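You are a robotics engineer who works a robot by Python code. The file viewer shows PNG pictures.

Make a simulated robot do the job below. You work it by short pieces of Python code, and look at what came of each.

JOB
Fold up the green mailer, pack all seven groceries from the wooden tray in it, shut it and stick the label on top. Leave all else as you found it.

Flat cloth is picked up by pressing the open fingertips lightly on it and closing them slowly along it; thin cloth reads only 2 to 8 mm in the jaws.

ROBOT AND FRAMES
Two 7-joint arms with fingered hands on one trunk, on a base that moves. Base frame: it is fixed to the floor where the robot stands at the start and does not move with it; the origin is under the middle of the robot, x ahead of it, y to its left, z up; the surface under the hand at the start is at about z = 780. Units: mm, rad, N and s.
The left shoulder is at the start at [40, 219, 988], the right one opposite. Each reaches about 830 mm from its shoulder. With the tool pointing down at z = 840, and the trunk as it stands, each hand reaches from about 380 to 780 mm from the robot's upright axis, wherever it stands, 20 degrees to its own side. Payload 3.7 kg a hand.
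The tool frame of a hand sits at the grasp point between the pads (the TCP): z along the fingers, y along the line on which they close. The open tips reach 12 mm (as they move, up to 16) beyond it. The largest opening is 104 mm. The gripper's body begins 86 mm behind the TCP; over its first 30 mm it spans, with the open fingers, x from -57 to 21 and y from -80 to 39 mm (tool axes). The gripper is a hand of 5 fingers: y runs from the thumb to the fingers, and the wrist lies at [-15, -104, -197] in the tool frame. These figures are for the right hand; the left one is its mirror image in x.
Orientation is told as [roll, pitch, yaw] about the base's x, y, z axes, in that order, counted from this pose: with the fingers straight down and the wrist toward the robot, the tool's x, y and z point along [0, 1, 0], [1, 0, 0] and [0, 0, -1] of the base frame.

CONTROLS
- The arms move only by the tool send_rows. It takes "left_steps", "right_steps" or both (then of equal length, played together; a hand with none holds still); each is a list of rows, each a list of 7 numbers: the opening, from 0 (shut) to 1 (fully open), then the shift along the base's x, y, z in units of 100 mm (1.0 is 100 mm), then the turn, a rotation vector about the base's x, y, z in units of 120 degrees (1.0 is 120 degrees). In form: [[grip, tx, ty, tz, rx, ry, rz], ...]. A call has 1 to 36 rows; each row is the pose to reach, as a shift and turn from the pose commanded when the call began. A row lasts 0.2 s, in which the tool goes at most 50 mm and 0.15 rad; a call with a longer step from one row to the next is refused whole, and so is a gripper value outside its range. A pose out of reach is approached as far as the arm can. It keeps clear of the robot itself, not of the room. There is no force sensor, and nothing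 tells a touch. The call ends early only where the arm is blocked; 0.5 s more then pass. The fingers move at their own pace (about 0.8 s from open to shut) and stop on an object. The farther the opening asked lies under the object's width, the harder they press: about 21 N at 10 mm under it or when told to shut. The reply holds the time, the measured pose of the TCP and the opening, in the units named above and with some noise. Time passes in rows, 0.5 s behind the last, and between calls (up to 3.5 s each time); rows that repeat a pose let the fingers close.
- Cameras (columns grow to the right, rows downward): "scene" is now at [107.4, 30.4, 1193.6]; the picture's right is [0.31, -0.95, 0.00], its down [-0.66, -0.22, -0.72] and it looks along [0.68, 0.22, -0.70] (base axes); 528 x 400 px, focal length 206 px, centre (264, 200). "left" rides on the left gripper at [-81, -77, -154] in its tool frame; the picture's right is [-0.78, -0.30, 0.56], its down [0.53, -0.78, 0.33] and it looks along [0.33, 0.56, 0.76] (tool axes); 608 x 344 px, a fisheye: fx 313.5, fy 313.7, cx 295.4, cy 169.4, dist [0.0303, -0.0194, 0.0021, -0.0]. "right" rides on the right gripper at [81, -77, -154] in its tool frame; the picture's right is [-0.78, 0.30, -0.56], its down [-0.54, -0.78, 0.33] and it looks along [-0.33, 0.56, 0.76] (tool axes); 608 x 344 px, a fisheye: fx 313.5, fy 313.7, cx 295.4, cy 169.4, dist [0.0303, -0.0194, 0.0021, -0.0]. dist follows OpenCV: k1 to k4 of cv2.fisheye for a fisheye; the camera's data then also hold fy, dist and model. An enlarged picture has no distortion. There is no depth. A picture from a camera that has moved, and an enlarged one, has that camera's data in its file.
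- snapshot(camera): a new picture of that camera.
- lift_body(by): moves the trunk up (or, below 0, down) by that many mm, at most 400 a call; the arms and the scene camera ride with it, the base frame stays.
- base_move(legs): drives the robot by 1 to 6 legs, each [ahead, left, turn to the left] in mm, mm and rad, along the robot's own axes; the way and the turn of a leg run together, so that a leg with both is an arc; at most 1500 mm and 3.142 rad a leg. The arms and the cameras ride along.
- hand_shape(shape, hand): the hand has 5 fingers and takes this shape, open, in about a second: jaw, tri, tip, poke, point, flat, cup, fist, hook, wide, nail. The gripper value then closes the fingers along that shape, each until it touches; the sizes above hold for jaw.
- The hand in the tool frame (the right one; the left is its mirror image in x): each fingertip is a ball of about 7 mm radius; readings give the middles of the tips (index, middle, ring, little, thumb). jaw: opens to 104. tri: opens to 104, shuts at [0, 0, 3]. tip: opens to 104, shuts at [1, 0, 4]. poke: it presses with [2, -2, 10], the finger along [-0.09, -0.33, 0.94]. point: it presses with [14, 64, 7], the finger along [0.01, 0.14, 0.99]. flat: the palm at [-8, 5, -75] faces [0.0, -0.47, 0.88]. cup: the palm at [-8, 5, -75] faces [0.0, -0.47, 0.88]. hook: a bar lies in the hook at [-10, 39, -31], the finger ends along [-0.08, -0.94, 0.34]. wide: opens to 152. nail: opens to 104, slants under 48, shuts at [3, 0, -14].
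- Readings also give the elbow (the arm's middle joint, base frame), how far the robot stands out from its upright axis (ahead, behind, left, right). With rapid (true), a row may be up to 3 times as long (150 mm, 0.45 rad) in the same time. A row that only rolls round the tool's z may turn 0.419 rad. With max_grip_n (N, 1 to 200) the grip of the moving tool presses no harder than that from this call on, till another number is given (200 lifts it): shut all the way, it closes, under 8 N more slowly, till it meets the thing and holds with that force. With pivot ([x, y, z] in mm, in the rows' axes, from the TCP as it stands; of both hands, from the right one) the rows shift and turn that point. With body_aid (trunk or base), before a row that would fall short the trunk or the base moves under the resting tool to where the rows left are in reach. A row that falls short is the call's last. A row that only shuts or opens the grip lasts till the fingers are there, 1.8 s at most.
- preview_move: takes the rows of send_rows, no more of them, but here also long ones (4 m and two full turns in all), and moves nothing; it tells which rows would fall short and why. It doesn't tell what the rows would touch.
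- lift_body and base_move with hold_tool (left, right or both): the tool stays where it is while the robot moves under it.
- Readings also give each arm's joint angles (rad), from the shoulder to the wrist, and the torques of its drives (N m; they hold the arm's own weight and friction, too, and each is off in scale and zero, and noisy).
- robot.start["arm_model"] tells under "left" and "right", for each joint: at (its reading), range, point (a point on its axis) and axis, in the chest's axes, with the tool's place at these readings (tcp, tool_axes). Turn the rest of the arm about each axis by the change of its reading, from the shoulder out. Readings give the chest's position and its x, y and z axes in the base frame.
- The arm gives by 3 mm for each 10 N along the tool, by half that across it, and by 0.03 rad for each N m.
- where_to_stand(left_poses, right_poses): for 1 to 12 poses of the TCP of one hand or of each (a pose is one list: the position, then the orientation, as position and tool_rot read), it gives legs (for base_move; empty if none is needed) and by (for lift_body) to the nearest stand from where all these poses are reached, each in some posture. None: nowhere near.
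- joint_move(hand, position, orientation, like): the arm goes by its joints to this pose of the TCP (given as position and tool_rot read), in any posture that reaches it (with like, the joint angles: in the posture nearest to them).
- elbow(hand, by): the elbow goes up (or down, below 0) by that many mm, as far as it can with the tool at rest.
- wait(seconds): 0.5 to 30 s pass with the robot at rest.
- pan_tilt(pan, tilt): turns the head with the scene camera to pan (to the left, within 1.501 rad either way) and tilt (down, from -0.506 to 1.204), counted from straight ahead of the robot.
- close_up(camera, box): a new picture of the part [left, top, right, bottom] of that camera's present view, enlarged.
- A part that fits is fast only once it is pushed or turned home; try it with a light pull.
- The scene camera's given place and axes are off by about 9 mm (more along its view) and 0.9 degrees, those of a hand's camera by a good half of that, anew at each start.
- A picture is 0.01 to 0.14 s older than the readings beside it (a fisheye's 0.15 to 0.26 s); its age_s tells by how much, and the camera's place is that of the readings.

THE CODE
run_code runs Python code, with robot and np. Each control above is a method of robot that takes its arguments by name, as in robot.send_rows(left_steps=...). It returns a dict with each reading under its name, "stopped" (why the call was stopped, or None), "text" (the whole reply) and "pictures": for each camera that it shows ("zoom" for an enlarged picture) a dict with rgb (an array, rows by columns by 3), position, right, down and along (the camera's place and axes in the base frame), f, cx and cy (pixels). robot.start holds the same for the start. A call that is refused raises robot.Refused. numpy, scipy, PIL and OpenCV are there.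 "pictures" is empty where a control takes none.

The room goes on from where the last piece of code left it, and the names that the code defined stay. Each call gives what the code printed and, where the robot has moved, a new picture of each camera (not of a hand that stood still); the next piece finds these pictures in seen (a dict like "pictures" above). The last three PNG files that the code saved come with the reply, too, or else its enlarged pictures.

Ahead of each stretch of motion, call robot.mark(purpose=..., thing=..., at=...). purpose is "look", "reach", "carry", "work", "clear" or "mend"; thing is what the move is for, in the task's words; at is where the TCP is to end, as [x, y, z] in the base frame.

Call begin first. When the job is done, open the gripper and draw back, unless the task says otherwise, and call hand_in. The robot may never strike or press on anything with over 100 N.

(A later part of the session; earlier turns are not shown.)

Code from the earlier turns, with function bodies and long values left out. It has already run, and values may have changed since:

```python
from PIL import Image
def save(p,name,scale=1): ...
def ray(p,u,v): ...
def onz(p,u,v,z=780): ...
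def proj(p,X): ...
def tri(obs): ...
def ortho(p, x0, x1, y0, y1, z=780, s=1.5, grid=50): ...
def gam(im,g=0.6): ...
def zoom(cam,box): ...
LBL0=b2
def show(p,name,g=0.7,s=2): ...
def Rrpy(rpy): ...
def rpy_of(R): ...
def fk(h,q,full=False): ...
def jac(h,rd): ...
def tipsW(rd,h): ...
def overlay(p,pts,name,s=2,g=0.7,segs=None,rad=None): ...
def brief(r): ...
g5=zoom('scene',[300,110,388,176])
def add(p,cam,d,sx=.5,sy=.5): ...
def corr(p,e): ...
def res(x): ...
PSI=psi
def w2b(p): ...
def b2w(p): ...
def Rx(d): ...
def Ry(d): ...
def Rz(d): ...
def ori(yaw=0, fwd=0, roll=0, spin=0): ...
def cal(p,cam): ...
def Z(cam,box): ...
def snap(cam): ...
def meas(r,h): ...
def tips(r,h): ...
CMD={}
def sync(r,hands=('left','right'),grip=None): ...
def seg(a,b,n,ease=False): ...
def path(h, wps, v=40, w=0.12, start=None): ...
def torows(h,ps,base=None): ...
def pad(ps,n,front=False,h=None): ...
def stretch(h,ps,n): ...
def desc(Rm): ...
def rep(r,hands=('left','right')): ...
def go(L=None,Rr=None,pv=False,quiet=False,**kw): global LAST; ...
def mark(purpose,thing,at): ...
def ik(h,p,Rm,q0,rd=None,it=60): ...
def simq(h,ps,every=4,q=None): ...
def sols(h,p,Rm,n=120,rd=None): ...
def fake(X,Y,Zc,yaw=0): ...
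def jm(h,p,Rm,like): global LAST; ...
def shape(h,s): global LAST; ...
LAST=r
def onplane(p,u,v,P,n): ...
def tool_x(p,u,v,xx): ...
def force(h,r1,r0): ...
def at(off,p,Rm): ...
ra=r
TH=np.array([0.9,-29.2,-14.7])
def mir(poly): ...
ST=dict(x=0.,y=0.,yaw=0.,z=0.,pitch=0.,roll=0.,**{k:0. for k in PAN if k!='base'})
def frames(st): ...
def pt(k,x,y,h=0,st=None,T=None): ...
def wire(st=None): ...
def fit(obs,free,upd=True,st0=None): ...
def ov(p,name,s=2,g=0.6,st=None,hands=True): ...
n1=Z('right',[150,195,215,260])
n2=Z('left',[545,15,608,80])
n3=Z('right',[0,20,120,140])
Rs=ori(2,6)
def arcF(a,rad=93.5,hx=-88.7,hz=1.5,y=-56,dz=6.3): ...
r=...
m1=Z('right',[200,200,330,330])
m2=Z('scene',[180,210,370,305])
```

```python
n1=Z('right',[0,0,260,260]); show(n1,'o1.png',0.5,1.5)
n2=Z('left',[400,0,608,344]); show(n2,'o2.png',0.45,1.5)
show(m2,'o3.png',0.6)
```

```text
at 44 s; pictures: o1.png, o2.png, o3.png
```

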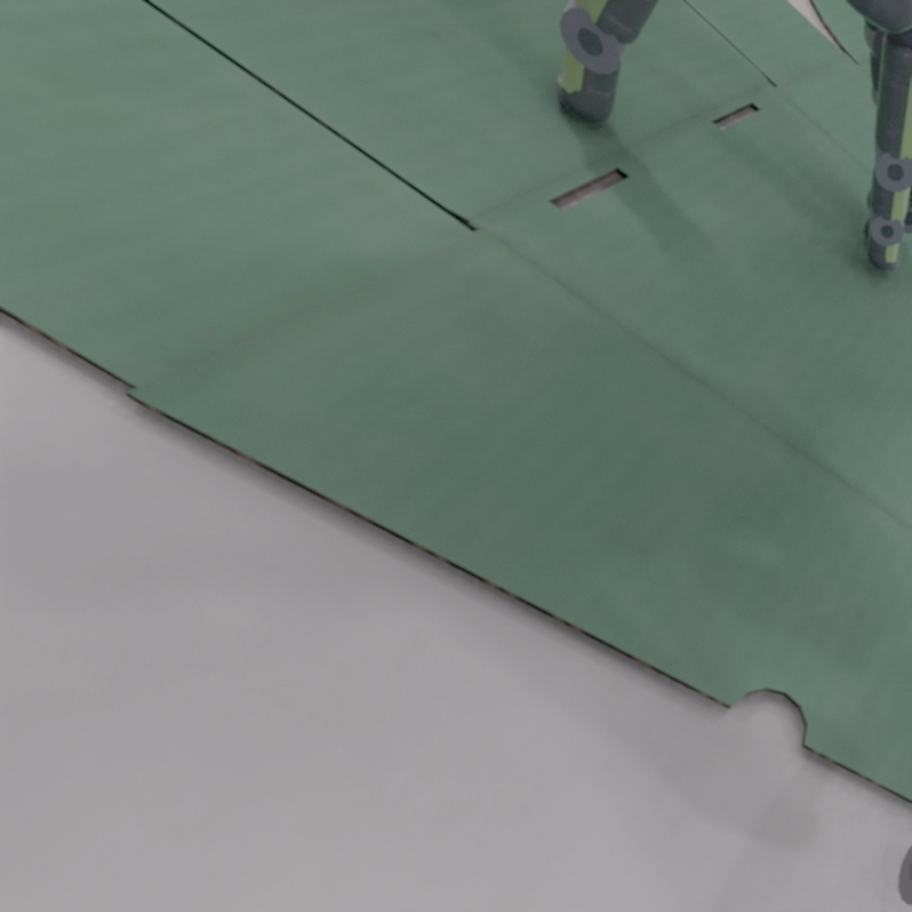

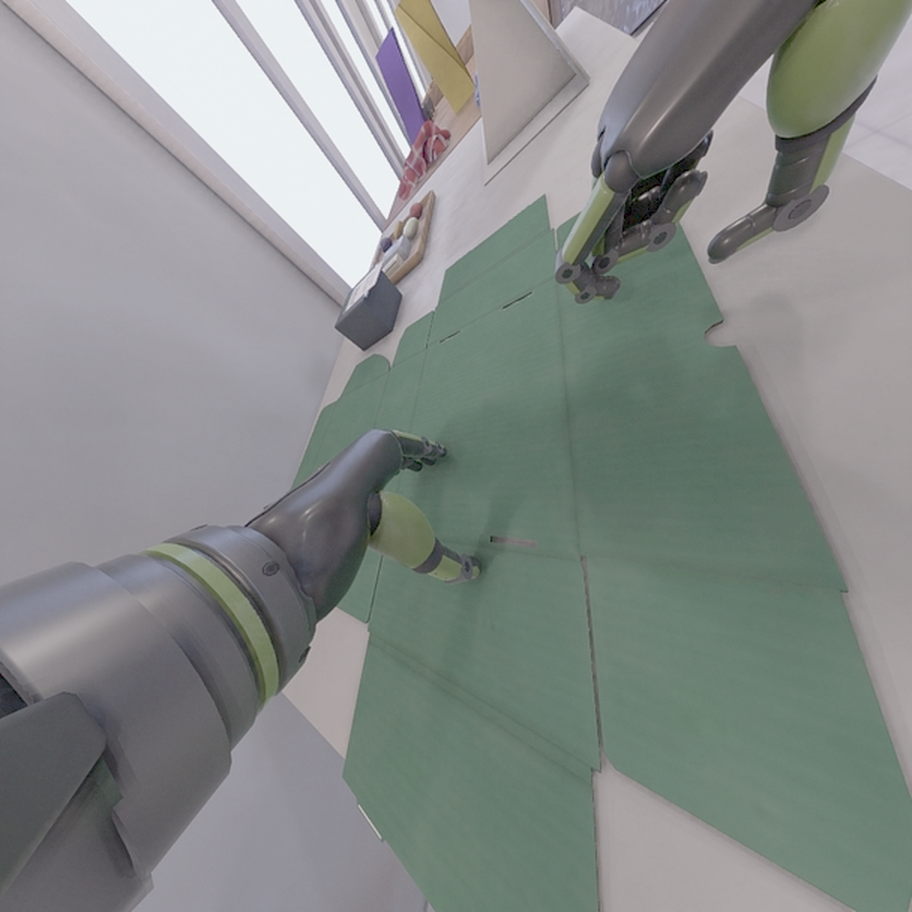

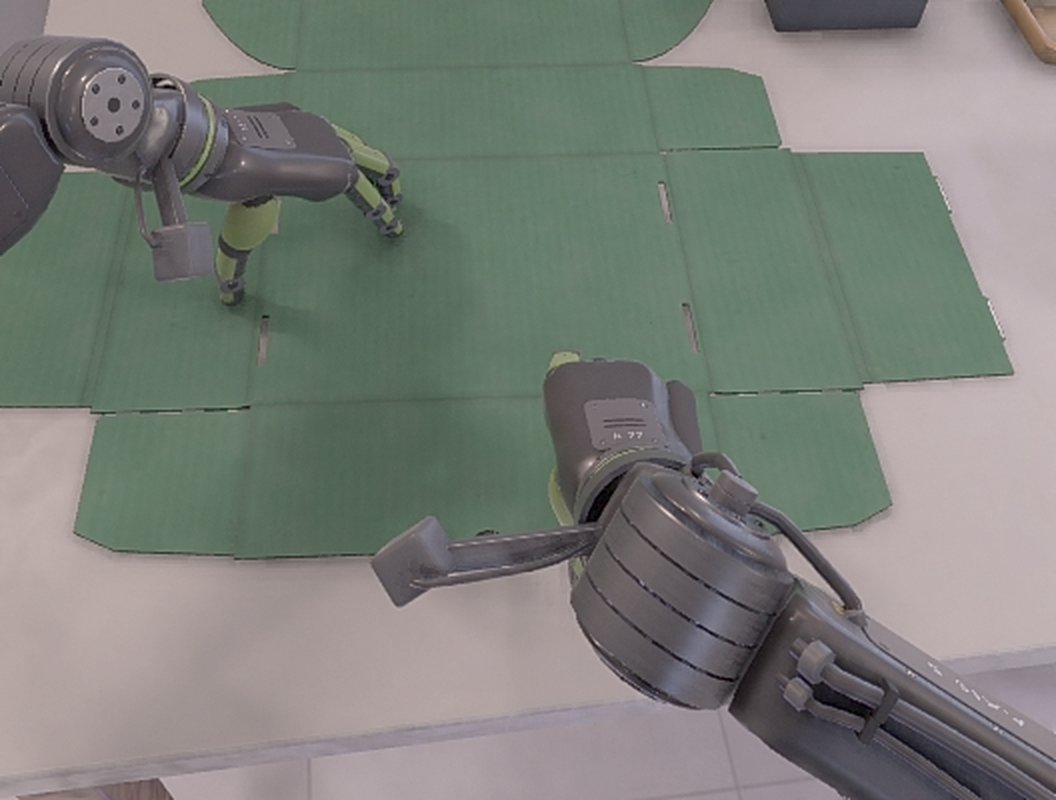

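```python
fit([(m2,2,dict(sRBf=(661,181),sRBn=(668,222),sRFf=(685,303),sRFn=(693,352),sLFf=(265,316),sLFn=(261,365),FLc=(249,408),FRc=(708,393),RIb=(923,153),RIf=(1014,374),FWl=(234,557),eFL1=(74,533),eFR1=(891,504),eBR1=(761,76))),
(n1,1.5,dict(FLc=(477,229),FWl=(127,394),notchL=(731,707),notchR=(803,745),sLFf=(623,172),sLFn=(556,205))),
(n2,1.5,dict(FLc=(581,556),FWl=(847,592),notchL=(736,346),notchR=(723,319),sLFf=(491,540),sLFn=(535,545)))],['x','y','yaw','F','eFL','eFR'])
u=proj(snap('left'),tips(LAST,'right')[4])[0];print(u)
n3=Z('left',[u[0]-35,max(0,u[1]-25),u[0]+35,max(0,u[1]-25)+70]);ov(n3,'o1.png',1.5,0.45)
n4=Z('right',[140,180,230,270]);ov(n4,'o2.png',1.5,0.45)
```

```text
{'x': 10.3, 'y': -0.8, 'yaw': 2.9, 'F': 0.4, 'eFL': 3.2, 'eFR': -1.6} res {'sRBf': 1.0, 'sRBn': 1.8, 'sRFf': 2.1, 'sRFn': 3.2, 'sLFf': 1.2, 'sLFn': 0.3, 'FLc': 1.7, 'FRc': 3.5, 'RIb': 2.3, 'RIf': 2.9, 'FWl': 1.4, 'eFL1': 0.5, 'eFR1': 2.6, 'eBR1': 0.8, 'notchL': 4.2, 'notchR': 3.6}
[550.7 -32.6]
at 47 s; pictures: o1.png, o2.png
```

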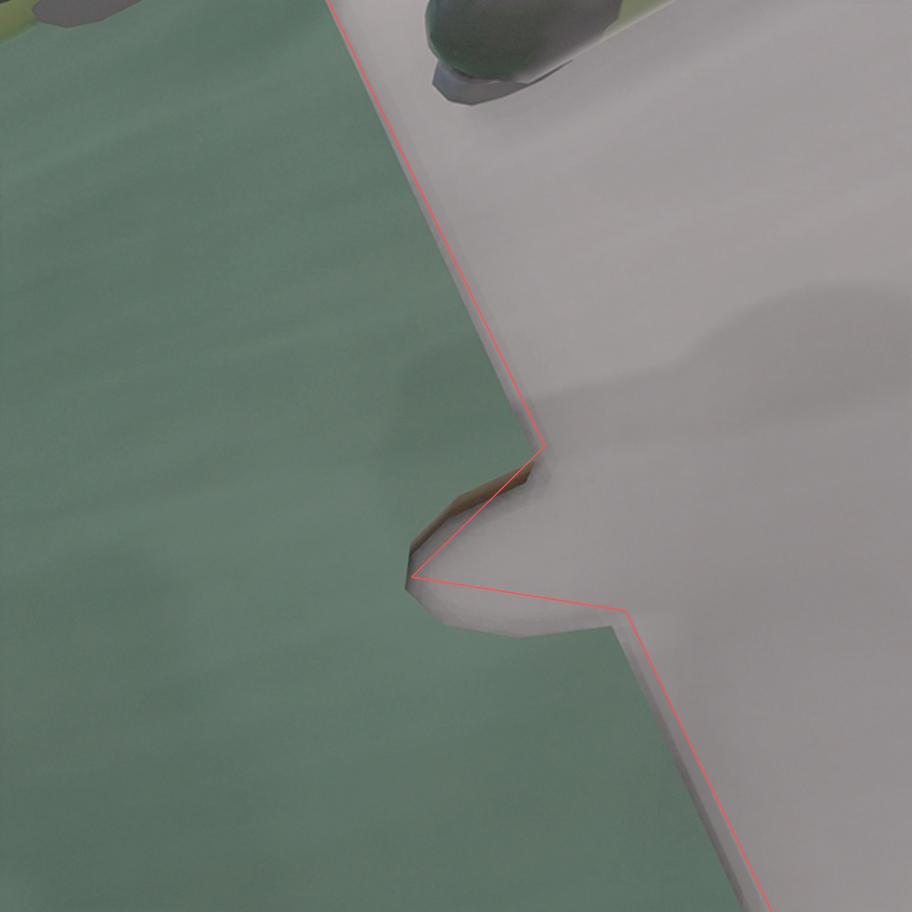

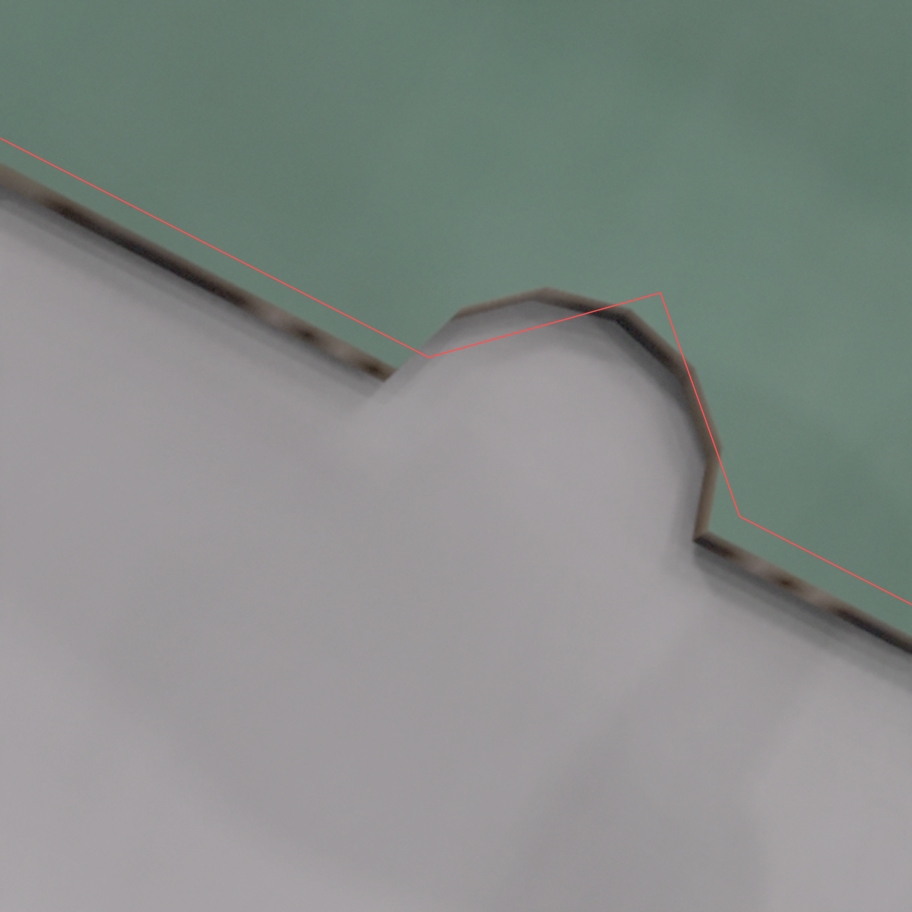

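```python
ST.update(F=0.5,eFL=0,eFR=0)
Yp=-35
E0=pt('F',-189.2,Yp);H0=pt('base',-98.5,Yp);print(E0,H0)
ux=Rz(ST['yaw'])[:,0]
def thF(a,push):
    a=np.radians(a);return np.array([H0[0],H0[1],0])+ux*(-90.7*np.cos(a)-5.5+push)+np.array([0,0,7.8+90.7*np.sin(a)])
Rs=ori(3,8)
mark('mend','front wall of the mailer',at(TH,thF(35,14),Rs))
w=[(at(TH,thF(0,-10)+[0,0,8],Rs),Rs,None,2),(at(TH,thF(0,-7),Rs),Rs,None,2),(at(TH,thF(0,4),Rs),Rs,None,3)]
w+=[(at(TH,thF(a,p),Rs),Rs,None,1) for a,p in ((1.5,5.5),(4,7),(7,8.3),(11,9.6),(16,11),(22,12),(28,13),(35,14))]
r=go(Rr=path('right',w))
for h in ('left','right'): print(h,force(h,r,ra),r[h+'_fingertips'][4],tips(r,h)[[4]])
m1=Z('right',[100,100,360,344]); ov(m1,'o1.png',1.5,0.5)
m2=Z('scene',[180,210,370,305]); ov(m2,'o2.png')
```

```text
[-176.8  -45.3    3.8] [-86.3 -40.7   3. ]
t 50.6 stopped None
 right p [-121.9  -43.1   50.8] err [-0.9  0.2  1.5] yfr [ 2.8  8.  -0.2] w 43.4 nail q [0.33, 0.36, -0.95, 2.03, -0.16, -1.46, 0.96] elb [-393. -311.  152.]
left [-1.1 -0.8 -7.2] [0.4, -55.9, 0.5] [[-14.5 159.3  11. ]]
right [ 6.   3.7 -0.6] [0.3, -30.0, -15.2] [[-153.7  -44.3   61.7]]
at 51 s; pictures: scene, right, o1.png, o2.png
```

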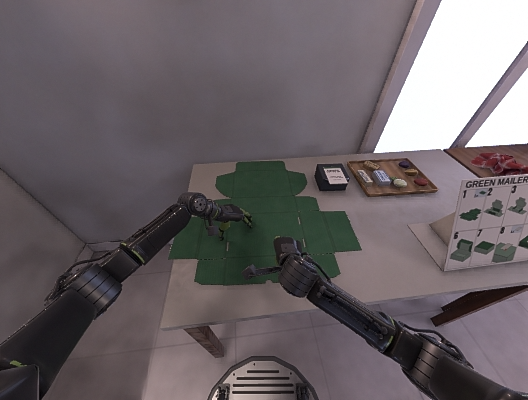

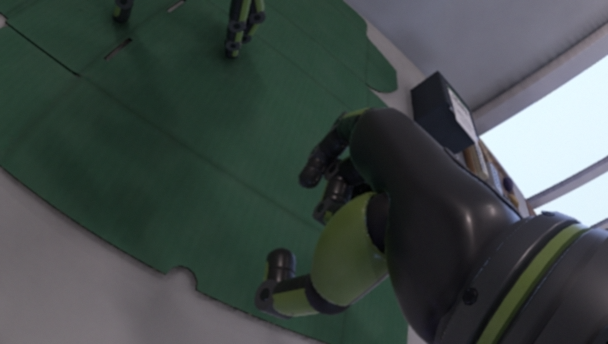

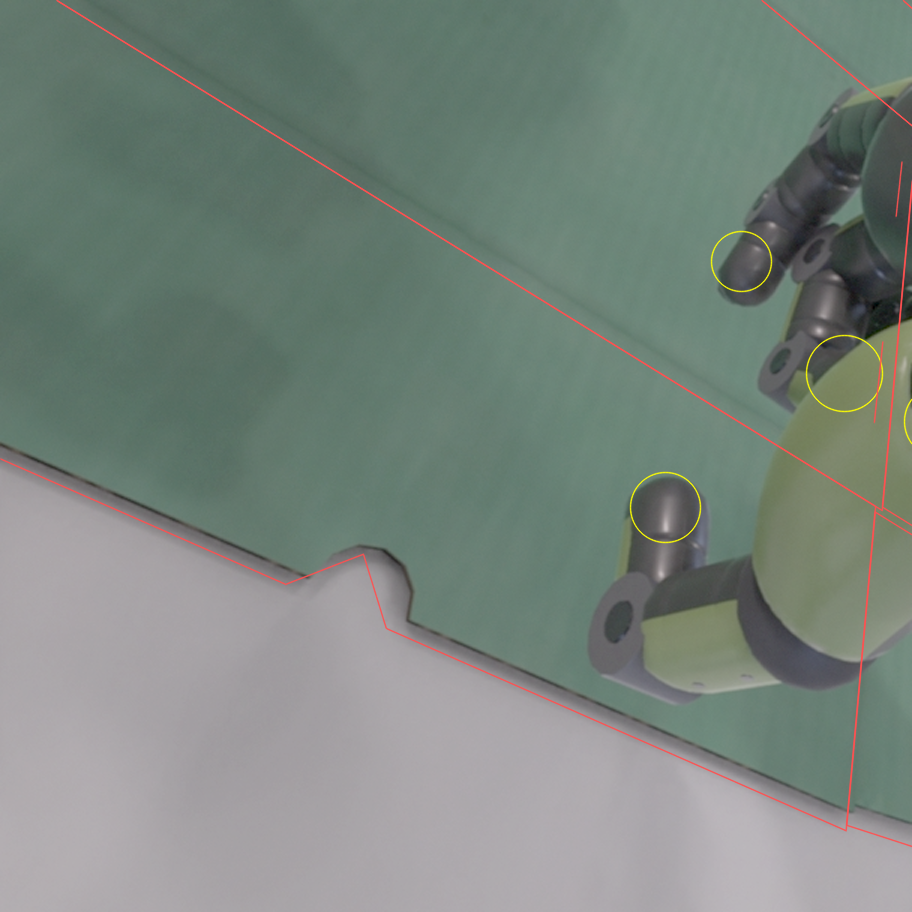

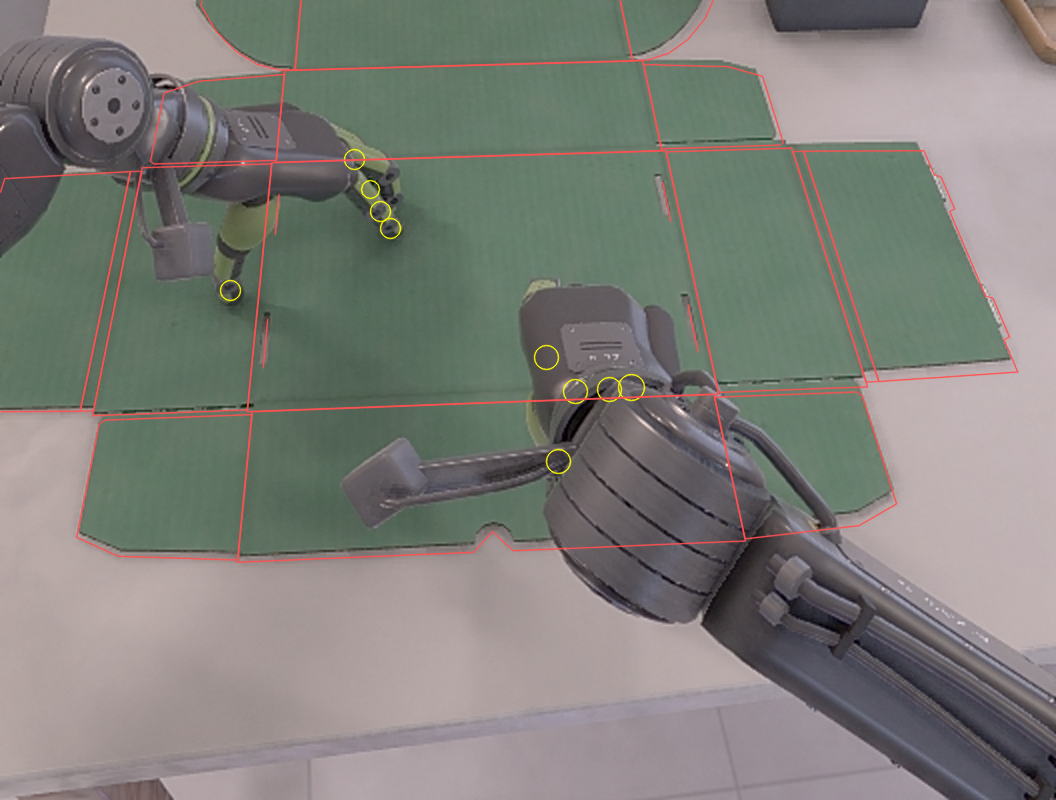

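```python
w1=Z('scene',[140,140,400,340]); show(w1,'o1.png',0.6)
Image.fromarray(gam(ortho(w1,-380,520,-450,450,z=0,s=1.1,grid=100),0.6)).save('o2.png')
```

```text
at 53 s; pictures: o1.png, o2.png
```

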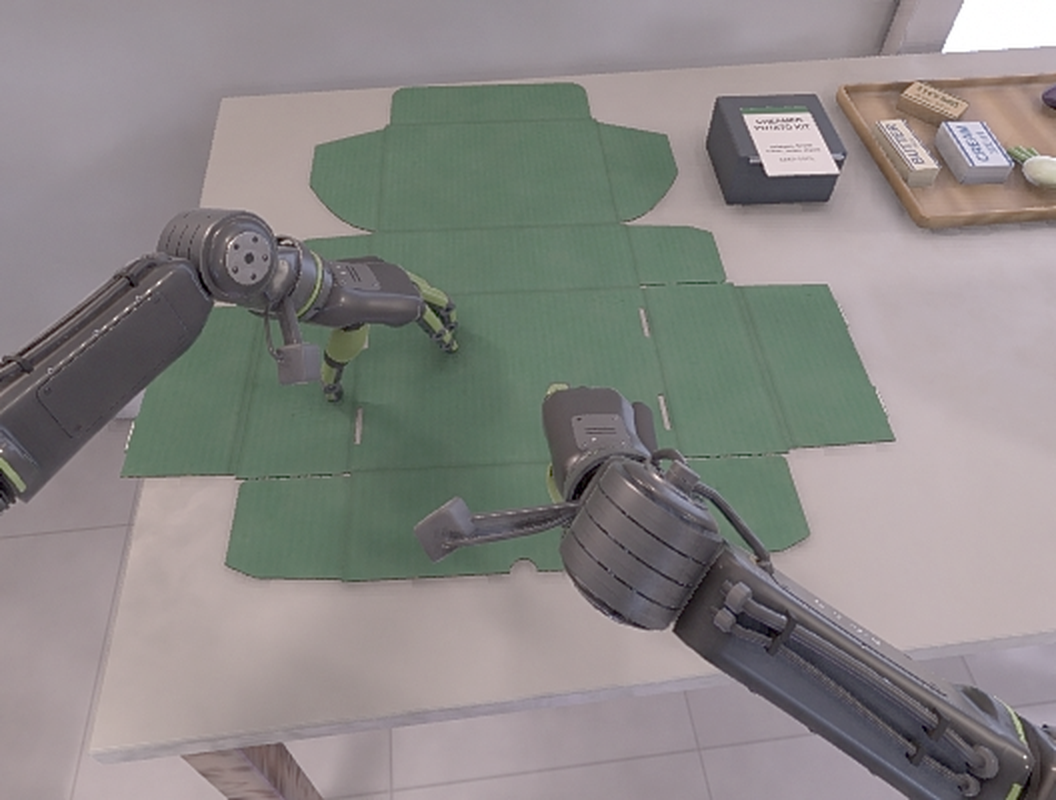

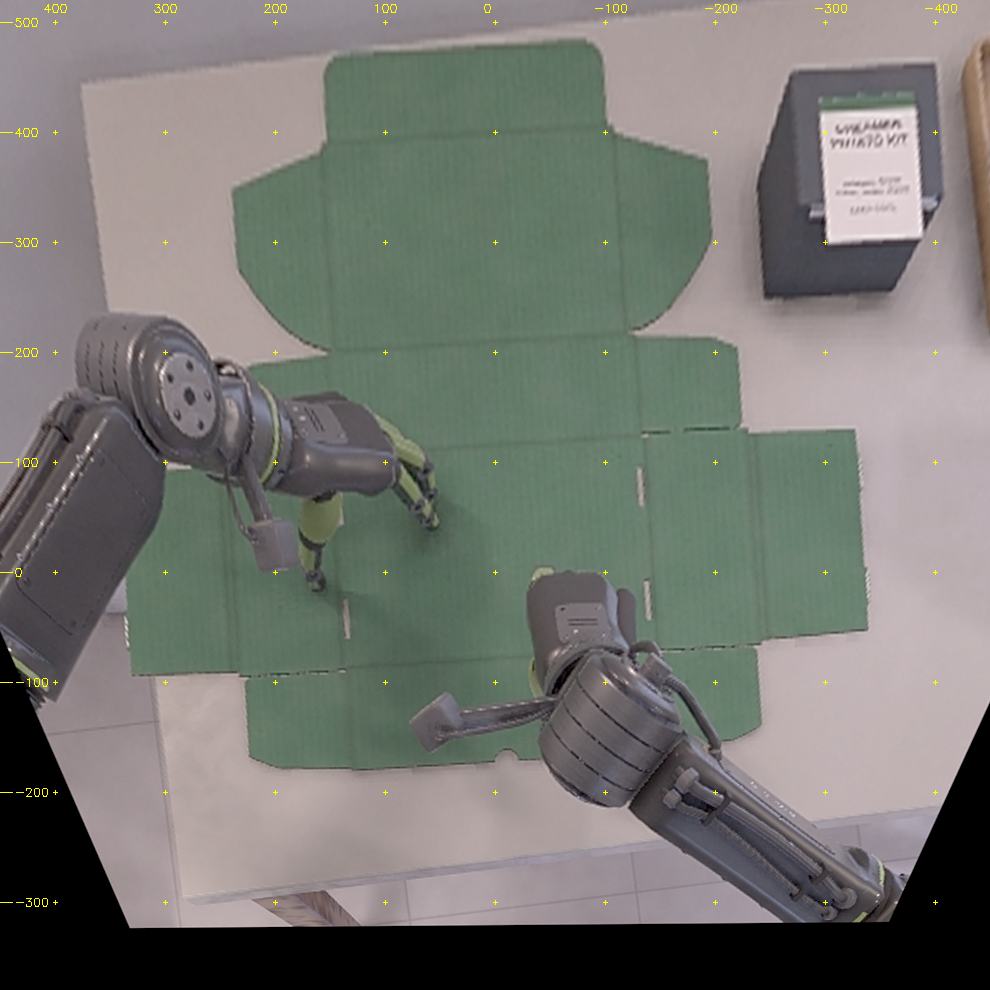

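```python
fit([(w1,2,dict(sRBf=(643,308),sRBn=(647,337),sRFf=(661,393),sRFn=(667,429),sLFf=(360,407),sLFn=(358,443),FLc=(350,475),RIb=(828,285),RIf=(894,440),FWl=(343,581),eFL1=(226,563),eFR1=(809,536),LIf=(121,476),wL2=(315,145),wR2=(668,134)))],['x','y','yaw'])
cFL=onz(w1,91/2,753/2,0);cBL=onz(w1,222/2,98/2,0);cF2=onz(w1,1050/2,629/2,0);print(cFL,cBL,cF2)
tyaw=np.degrees(np.arctan2(cBL[1]-cFL[1],cBL[0]-cFL[0]));print(tyaw)
tgt=cFL+Rz(tyaw)@np.array([66,-176,0]);print(tgt)
def basepose(r):
    x,y,h=r['robot x, y, heading'];return b2w([x,y,780]),np.degrees(h-PSI)
def ride(r0,r1):
    (p0,h0),(p1,h1)=basepose(r0),basepose(r1);D=Rz(h1-h0)
    for h in CMD: CMD[h][0]=D@(CMD[h][0]-p0)+p1;CMD[h][1]=D@CMD[h][1]
def drive(P,H,hold=None):
    global LAST
    p0,h0=basepose(LAST);d=(Rz(h0).T@(np.array([P[0],P[1],0])-p0))[:2];th=np.radians(H-h0)
    V=np.eye(2) if abs(th)<1e-4 else np.array([[np.sin(th),-(1-np.cos(th))],[1-np.cos(th),np.sin(th)]])/th
    leg=[*map(float,np.linalg.solve(V,d)),float(th)];print('leg',leg)
    r0=LAST;r=robot.base_move(legs=[leg],**({'hold_tool':hold} if hold else {}));LAST=r
    keep={h:list(CMD[h]) for h in CMD}
    ride(r0,r)
    for h in CMD:
        if hold in (h,'both'): CMD[h]=keep[h]
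    print(basepose(r));rep(r);return r
p0,h0=basepose(LAST);dy=tyaw-ST['yaw']
pn=tgt+Rz(dy)@(p0-np.array([ST['x'],ST['y'],0]));print(p0,h0,pn,h0+dy,w2b(pn))
mark('carry','green mailer, to the corner of the table',tgt+Rz(dy)@(CMD['left'][0]-np.array([ST['x'],ST['y'],0])))
r=drive(pn,h0+dy)
print(force('left',r,ra),tips(r,'left'))
```

```text
{'x': 15.9, 'y': 0.6, 'yaw': 3.5} res {'sRBf': 1.2, 'sRBn': 1.4, 'sRFf': 1.7, 'sRFn': 1.4, 'sLFf': 0.7, 'sLFn': 0.7, 'FLc': 1.4, 'RIb': 1.4, 'RIf': 2.2, 'FWl': 2.1, 'eFL1': 1.5, 'eFR1': 2.1, 'LIf': 0.7, 'wL2': 1.5, 'wR2': 0.7}
[-296.8  281.8    0. ] [442.  375.6   0. ] [-210.8 -402.9    0. ]
7.231553206916976
[-209.2  115.5    0. ]
[-540.2    2.5    0. ] 0.5628843986555754 [-764.2   81.     0. ] 4.321480339998568 [-129.6  538.6  780. ]
leg [-220.4860069525282, 87.96328201444408, 0.06559987442853088]
(array([-763.7,   81.5,    0. ]), np.float64(4.401701626032089))
t 55.8 stopped None
 left p [-219.6  223.    12.8] err [ 2.3 -2.6  4.8] yfr [-56.4   2.1   0. ] w 102.9 jaw q [0.76, 0.43, -0.87, 1.21, 1.2, -0.96, -0.67] elb [-540.  438.  234.]
 right p [-343.1   63.9   50.3] err [-0.8  0.   1. ] yfr [ 6.4  8.  -0.3] w 43.4 nail q [0.33, 0.36, -0.95, 2.03, -0.16, -1.46, 0.96] elb [-596. -221.  155.]
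[ 2.7  0.2 -8.7] [[-192.9  171.    11.6]
 [-181.1  182.5    9.5]
 [-162.8  188.5   14.9]
 [-153.   199.6   34.6]
 [-252.1  271.2    7.7]]
at 56 s; pictures: scene, right, left
```

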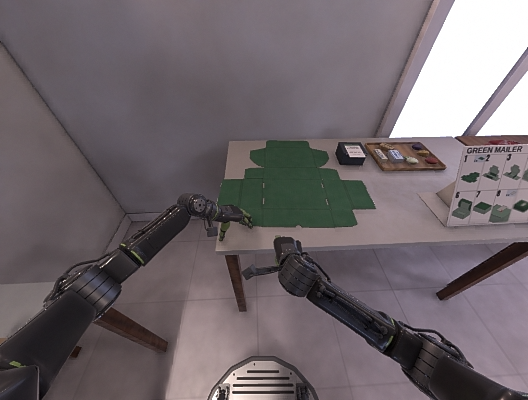

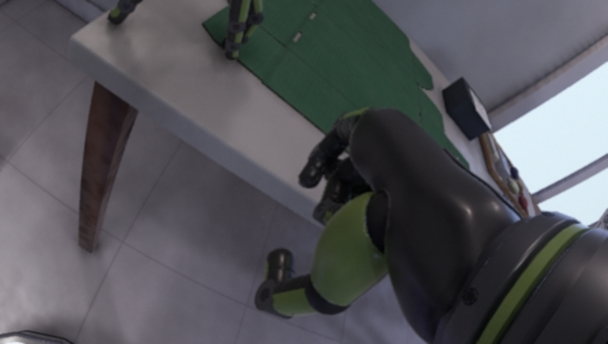

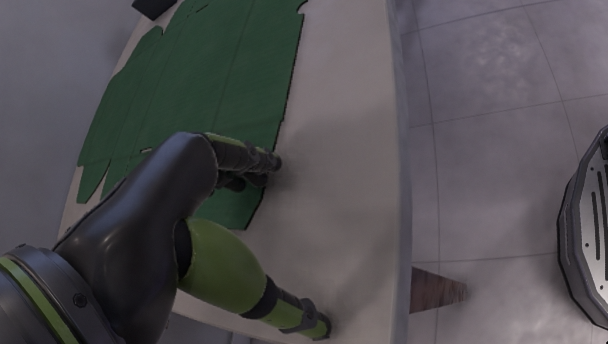

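```python
w1=Z('scene',[205,125,385,255]); ov(w1,'o1.png',2,0.6)
n1=Z('right',[60,0,360,200]); ov(n1,'o2.png',1.5,0.5)
```

```text
at 56 s; pictures: o1.png, o2.png
```

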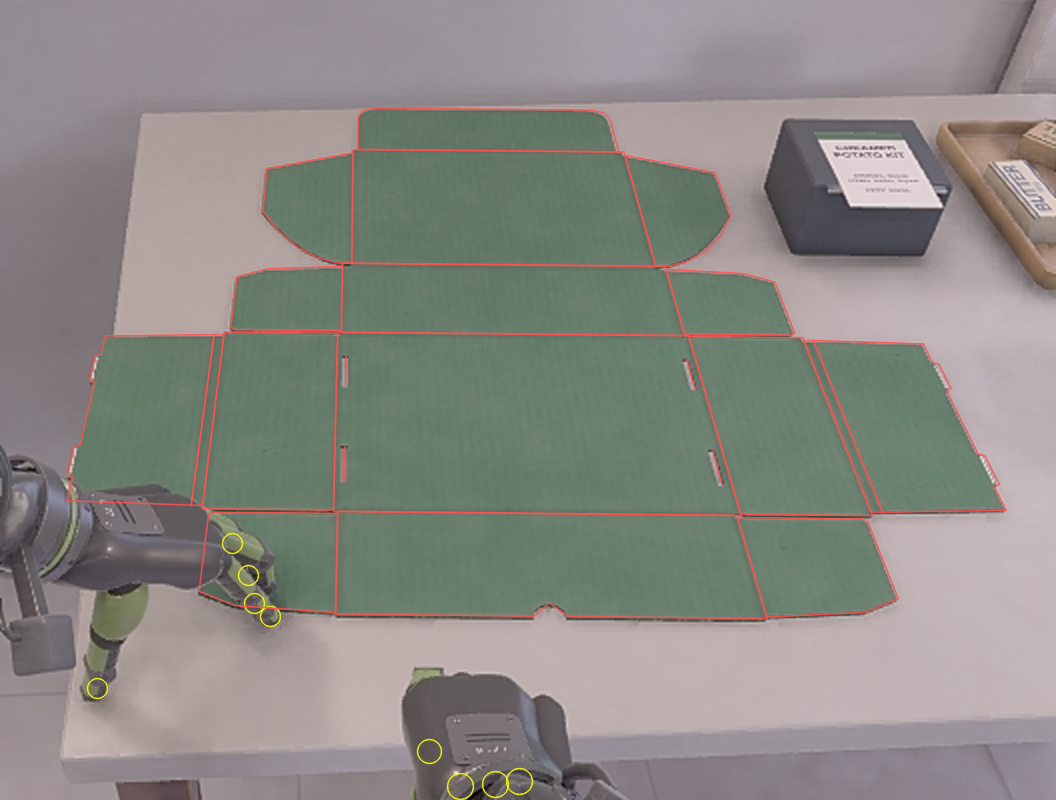

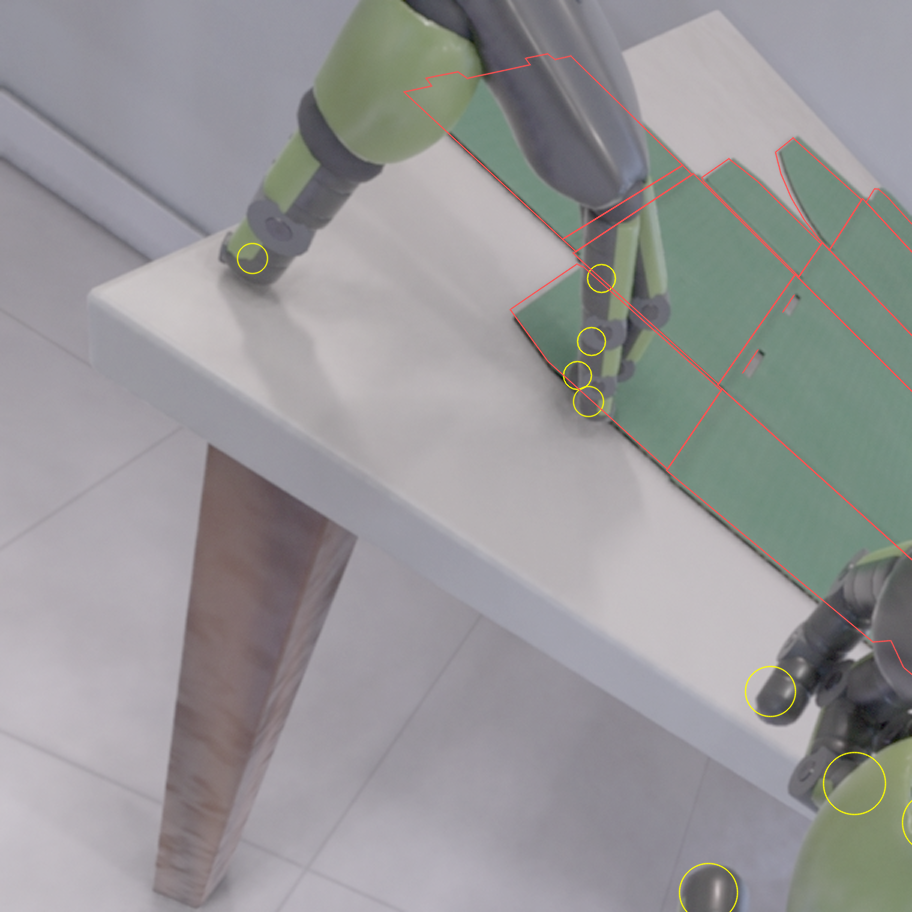

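```python
mark('mend','green mailer',(-219,224,160))
sync(LAST)
r=go(path('left',[(CMD['left'][0]+[0,0,40],None,None,2),((-190,270,210),ori(7,15),None,7)]),stretch('right',path('right',[((-200,-150,210),ori(0,15),None)]),9))
shape('left','hook');shape('right','hook')
r=LAST
h1=Z('scene',[120,90,400,302]); ov(h1,'o1.png',2,0.6)
h2=Z('left',[150,60,400,310]); ov(h2,'o2.png',1.5,0.5)
```

```text
t 58.9 stopped None
 left p [-190.1  270.2  208.4] err [-0.1  0.2 -1.6] yfr [ 6.9 15.2  0.2] w 103.6 jaw q [0.76, 0.44, -0.68, 1.83, 0.2, -1.46, 0.76] elb [-539.  440.  237.]
 right p [-201.3 -151.1  209.9] err [-1.3 -1.1 -0.1] yfr [ 0.  15.2  0.2] w 43.4 nail q [0.56, 0.8, -0.47, 2.01, 0.44, -1.33, 0.72] elb [-559. -344.  255.]
left hook 39.8 [[-7.9, 35.8, -14.2], [10.2, 40.7, -8.1], [29.5, 32.7, -15.0], [47.4, 23.8, -28.8], [-50.3, 49.0, -41.1]]
right hook 39.9 [[8.4, 36.3, -15.3], [-10.0, 39.0, -8.8], [-27.9, 32.6, -14.9], [-47.5, 22.4, -28.9], [48.2, 48.9, -42.0]]
at 62 s; pictures: scene, right, left, o1.png, o2.png
```

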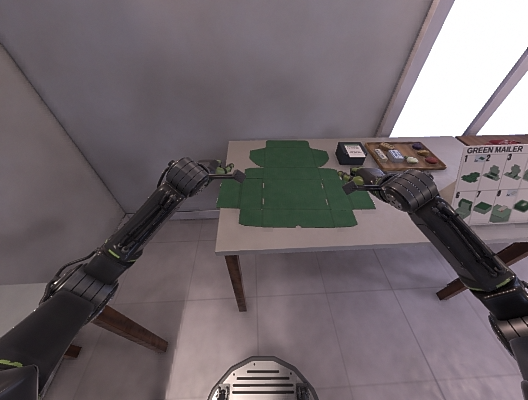

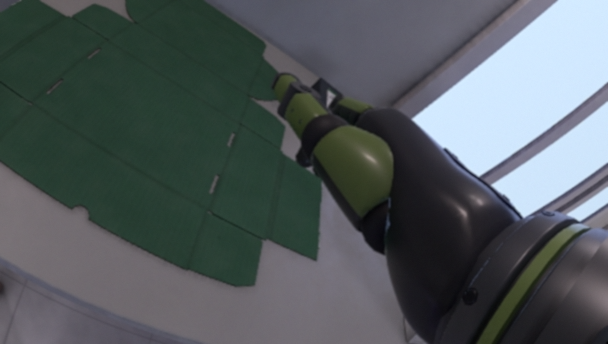

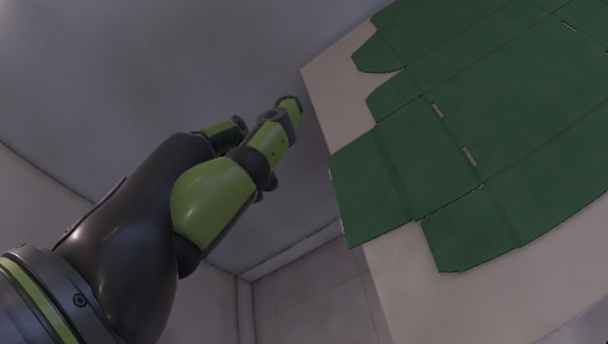

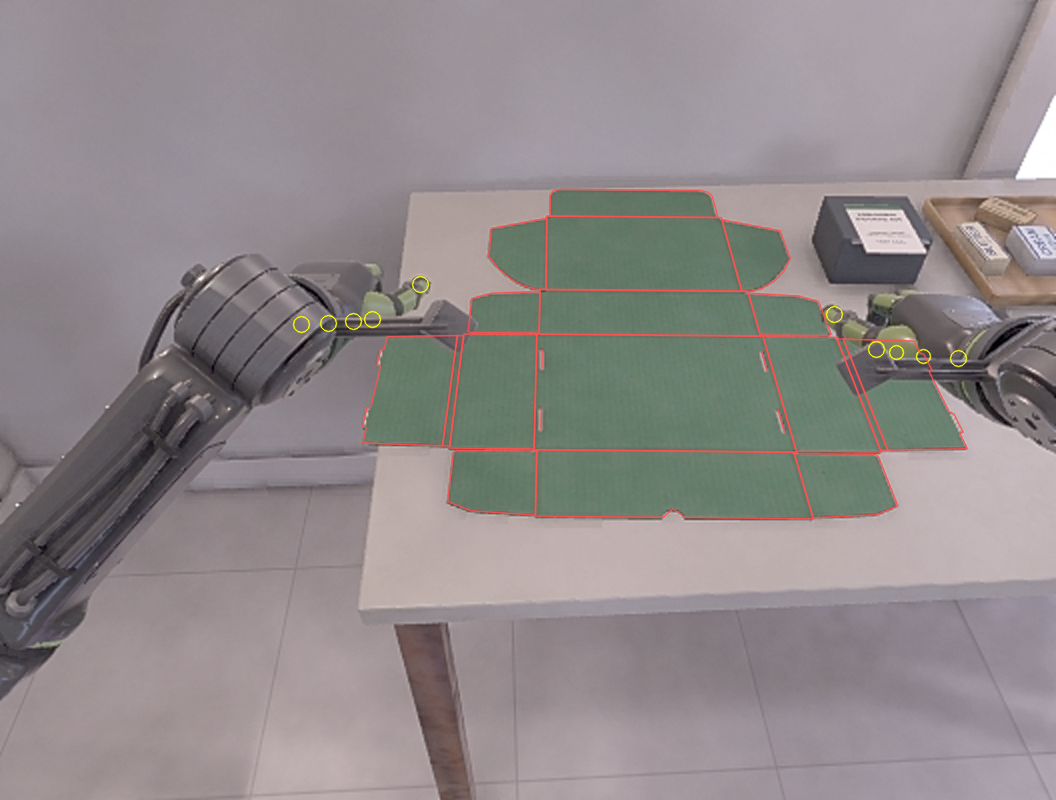

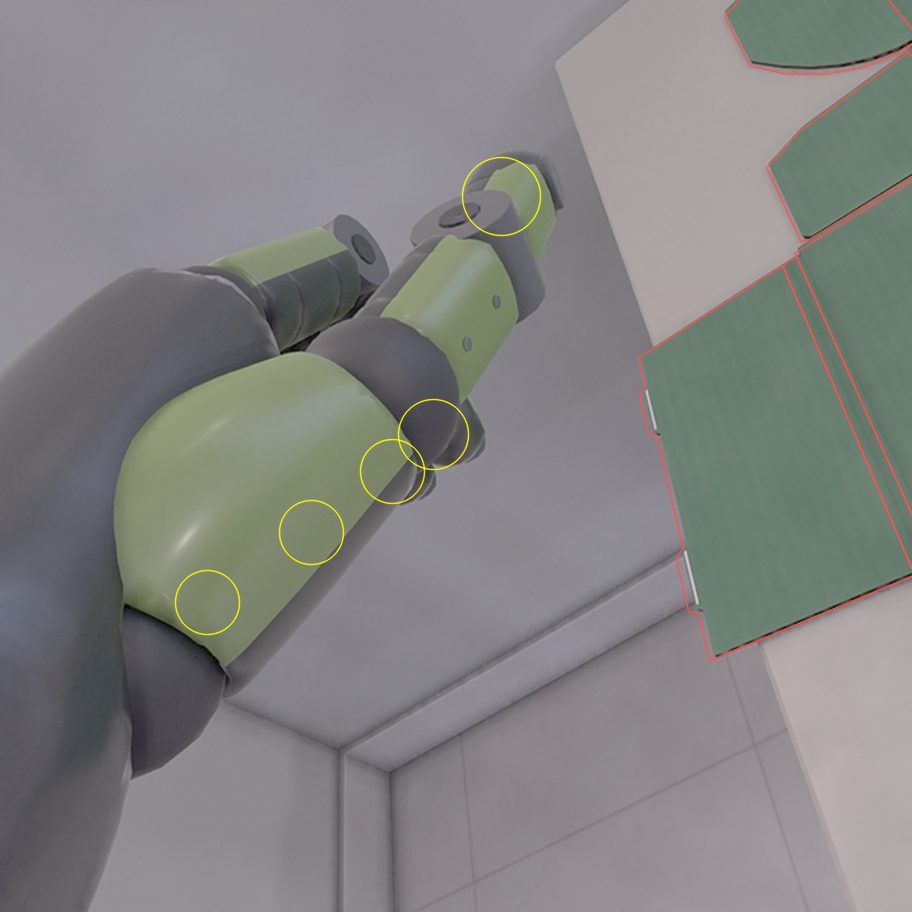

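```python
HK={h:np.array(LAST[h+'_fingertips']) for h in ('left','right')}
def lift(by,hold=None):
    global LAST
    r0=LAST;r=robot.lift_body(by=by,**({'hold_tool':hold} if hold else {}));LAST=r
    for h in CMD:
        if hold not in (h,'both'): CMD[h][0]=CMD[h][0]+[0,0,by]
    print('chest',b2w(r['chest position']));rep(r);return r
def bx(x,y,z=0,st=None):
    st=st or ST;return Rz(st['yaw'])@np.array([x,y,z],float)+[st['x'],st['y'],0]
RL=ori(0,25,6);RR_=ori(12,25,-13)
pL=at(HK['left'][1],bx(116,268,9),RL);pR=at(HK['right'][0],bx(116,-249,9),RR_)
print((HK['left']@RL.T+pL),(HK['right']@RR_.T+pR))
rd=fake(-625,95,307,7.2)
for h,p,Rm in (('left',pL,RL),('right',pR,RR_)):
    q,e,el=ik(h,p,Rm,LAST[h+'_joint angles'],rd);print(h,np.round(q,2).tolist(),e,el)
for h,p,Rm in (('left',at(HK['left'][0],tgt+Rz(7.2)@[368,195,-15],ori(7,25)),ori(7,25)),):
    q,e,el=ik(h,p,Rm,LAST[h+'_joint angles'],rd);print(h,np.round(q,2).tolist(),e,el)
```

```text
[[108.3 257.5  12.6]
 [115.5 275.1   9. ]
 [107.  293.7  14.4]
 [ 92.5 310.9  24.1]
 [111.5 212.7  37. ]] [[ 146.8 -240.9    9. ]
 [ 155.8 -258.4    8.5]
 [ 151.1 -276.6   15.3]
 [ 139.9 -296.6   27.9]
 [ 137.5 -196.5   28.8]]
left [0.9, 0.15, -0.84, 0.99, 0.01, -0.71, 0.69] 0.0004222795749973818 [-363.8  380.8  122.2]
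right [0.85, 0.75, -0.76, 0.93, 0.94, -0.37, -0.18] 0.00011439402301756237 [-343.5 -300.   158.4]
left [0.94, 0.18, -0.74, 0.71, 0.08, -0.48, 0.68] 0.0007161588356851159 [-358.   391.6  134.7]
at 62 s; pictures: none, as the robot has not moved
```

```python
LB0=cal(LBL0,'scene');G5=cal(g5,'scene')
LAB={}
for nm,a,b in [('FL',(287,493),(423,483)),('FR',(637,404),(654,477)),('BL',(276,263),(328,305)),('BR',(591,197),(539,300)),('barL',(229,448),(363,440)),('barR',(680,343),(661,435)),('botL',(312,672),(286,611)),('botR',(795,543),(613,603))]:
    X,e=tri([(LB0,a[0]/2,a[1]/2),(G5,b[0]/2,b[1]/2)]);LAB[nm]=X;print(nm,X,e)
mark('mend','green mailer, to pull it by its side panels',pR)
r=drive((-625,95),7.2)
r=lift(-130)
```

```text
FL [ 214.4 -267.4   73.5] [0.2, 0.2]
FR [ 218.7 -343.3   74. ] [0.3, 0.3]
BL [ 329.6 -260.4   73.9] [0.2, 0.2]
BR [ 334.6 -336.9   73.4] [0.2, 0.2]
barL [ 241.1 -253.9   73.1] [0.2, 0.2]
barR [ 246.4 -354.3   72.6] [0.1, 0.1]
botL [ 245.9 -244.6    1.9] [0.4, 0.4]
botR [ 253.1 -362.3    1.2] [0.0, 0.0]
leg [139.22256345100047, -0.5452420550407966, 0.04883952007894363]
(array([-623.9,   93.1,    0. ]), np.float64(6.693532806555383))
t 64.2 stopped None
 left p [-58.8 309.9 208.8] err [-0.5  5.4 -1.2] yfr [ 9.5 15.2  0.1] w 40.1 hook q [0.76, 0.44, -0.68, 1.83, 0.2, -1.46, 0.76] elb [-414.  464.  235.]
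 right p [ -48.8 -109.8  208.5] err [ 2.8  5.8 -1.5] yfr [ 2.8 15.1  0.3] w 39.9 hook q [0.56, 0.79, -0.47, 2.01, 0.44, -1.33, 0.72] elb [-397. -321.  255.]
chest [-622.8   93.1  308.1]
t 66.3 stopped None
 left p [-60.4 311.4  78.5] err [-2.   7.  -1.5] yfr [ 9.5 15.2  0.1] w 40.1 hook q [0.76, 0.44, -0.68, 1.83, 0.21, -1.46, 0.76] elb [-415.  465.  108.]
 right p [ -49.7 -110.2   80.5] err [1.8 5.4 0.5] yfr [ 2.7 15.1  0.2] w 39.9 hook q [0.57, 0.79, -0.47, 2.0, 0.44, -1.33, 0.71] elb [-395. -317.  129.]
at 66 s; pictures: scene, right, left
```

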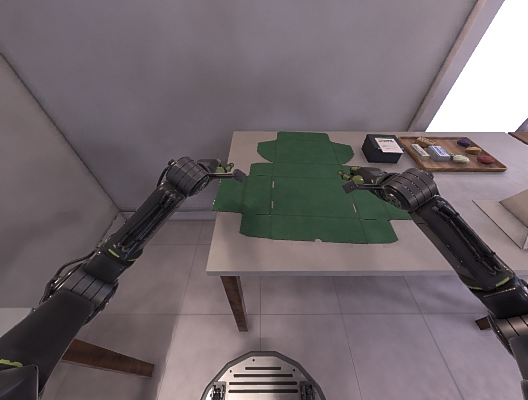

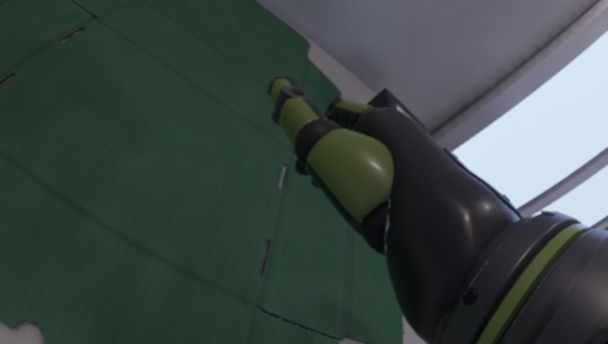

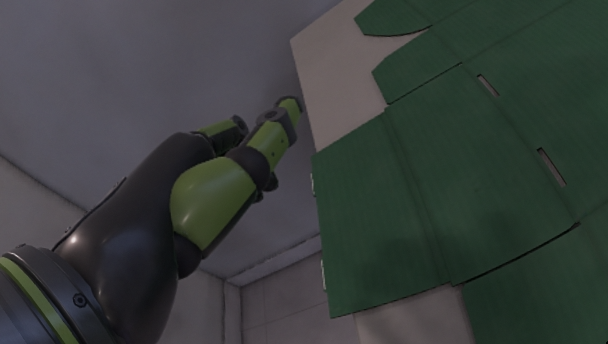

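```python
sync(LAST)
print(robot.snapshot(camera='scene').keys())
mark('reach','rear edges of the side panels',pR)
Lp=path('left',[(pL+[0,0,22],RL,None,6),(pL+[0,0,5],None,None,2)]);Rp=path('right',[(pR+[0,0,22],RR_,None,6),(pR+[0,0,5],None,None,2)])
r=go(Lp,Rp);ra=r
r=go(path('left',[(pL+[0,0,-1.5],None,None,2)]),path('right',[(pR+[0,0,-1.5],None,None,2)]))
for h in ('left','right'): print(h,force(h,r,ra),tips(r,h)[:3])
h1=Z('right',[200,60,420,280]); ov(h1,'o1.png',1.5,0.5)
h2=Z('left',[190,60,410,280]); ov(h2,'o2.png',1.5,0.5)
```

```text
dict_keys(['stopped', 'text', 'taken', 'pictures'])
t 69.0 stopped None
 left p [ 87.3 267.8 -13.4] err [ 1.6 -0.6 -2.1] yfr [ 0.  25.   6.1] w 40.1 hook q [0.89, 0.15, -0.81, 1.02, -0.0, -0.73, 0.67] elb [-364.  379.  116.]
 right p [ 122.8 -262.1  -12.9] err [-1.2 -1.3 -0.3] yfr [ 12.   24.9 -12.9] w 39.9 hook q [0.82, 0.73, -0.66, 0.95, 0.92, -0.42, -0.23] elb [-347. -296.  150.]
t 69.8 stopped None
 left p [ 86.7 267.5 -17.3] err [ 1.  -0.9  0.5] yfr [ 0.1 25.1  6.1] w 40.1 hook q [0.88, 0.15, -0.8, 1.0, -0.02, -0.71, 0.68] elb [-366.  379.  119.]
 right p [ 124.3 -260.2  -17.6] err [0.3 0.7 1.5] yfr [ 12.   25.2 -13.1] w 39.9 hook q [0.82, 0.72, -0.66, 0.93, 0.93, -0.4, -0.25] elb [-346. -291.  155.]
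left [ 3.4 -0.4 -3.6] [[109.2 256.5  11.7]
 [116.4 274.2   8.1]
 [107.9 293.8  13.4]]
right [ 7.2 -0.7 -5.5] [[ 143.6 -241.7    8.5]
 [ 153.9 -258.1    9.5]
 [ 149.1 -276.    16.2]]
at 70 s; pictures: scene, right, left, o1.png, o2.png
```

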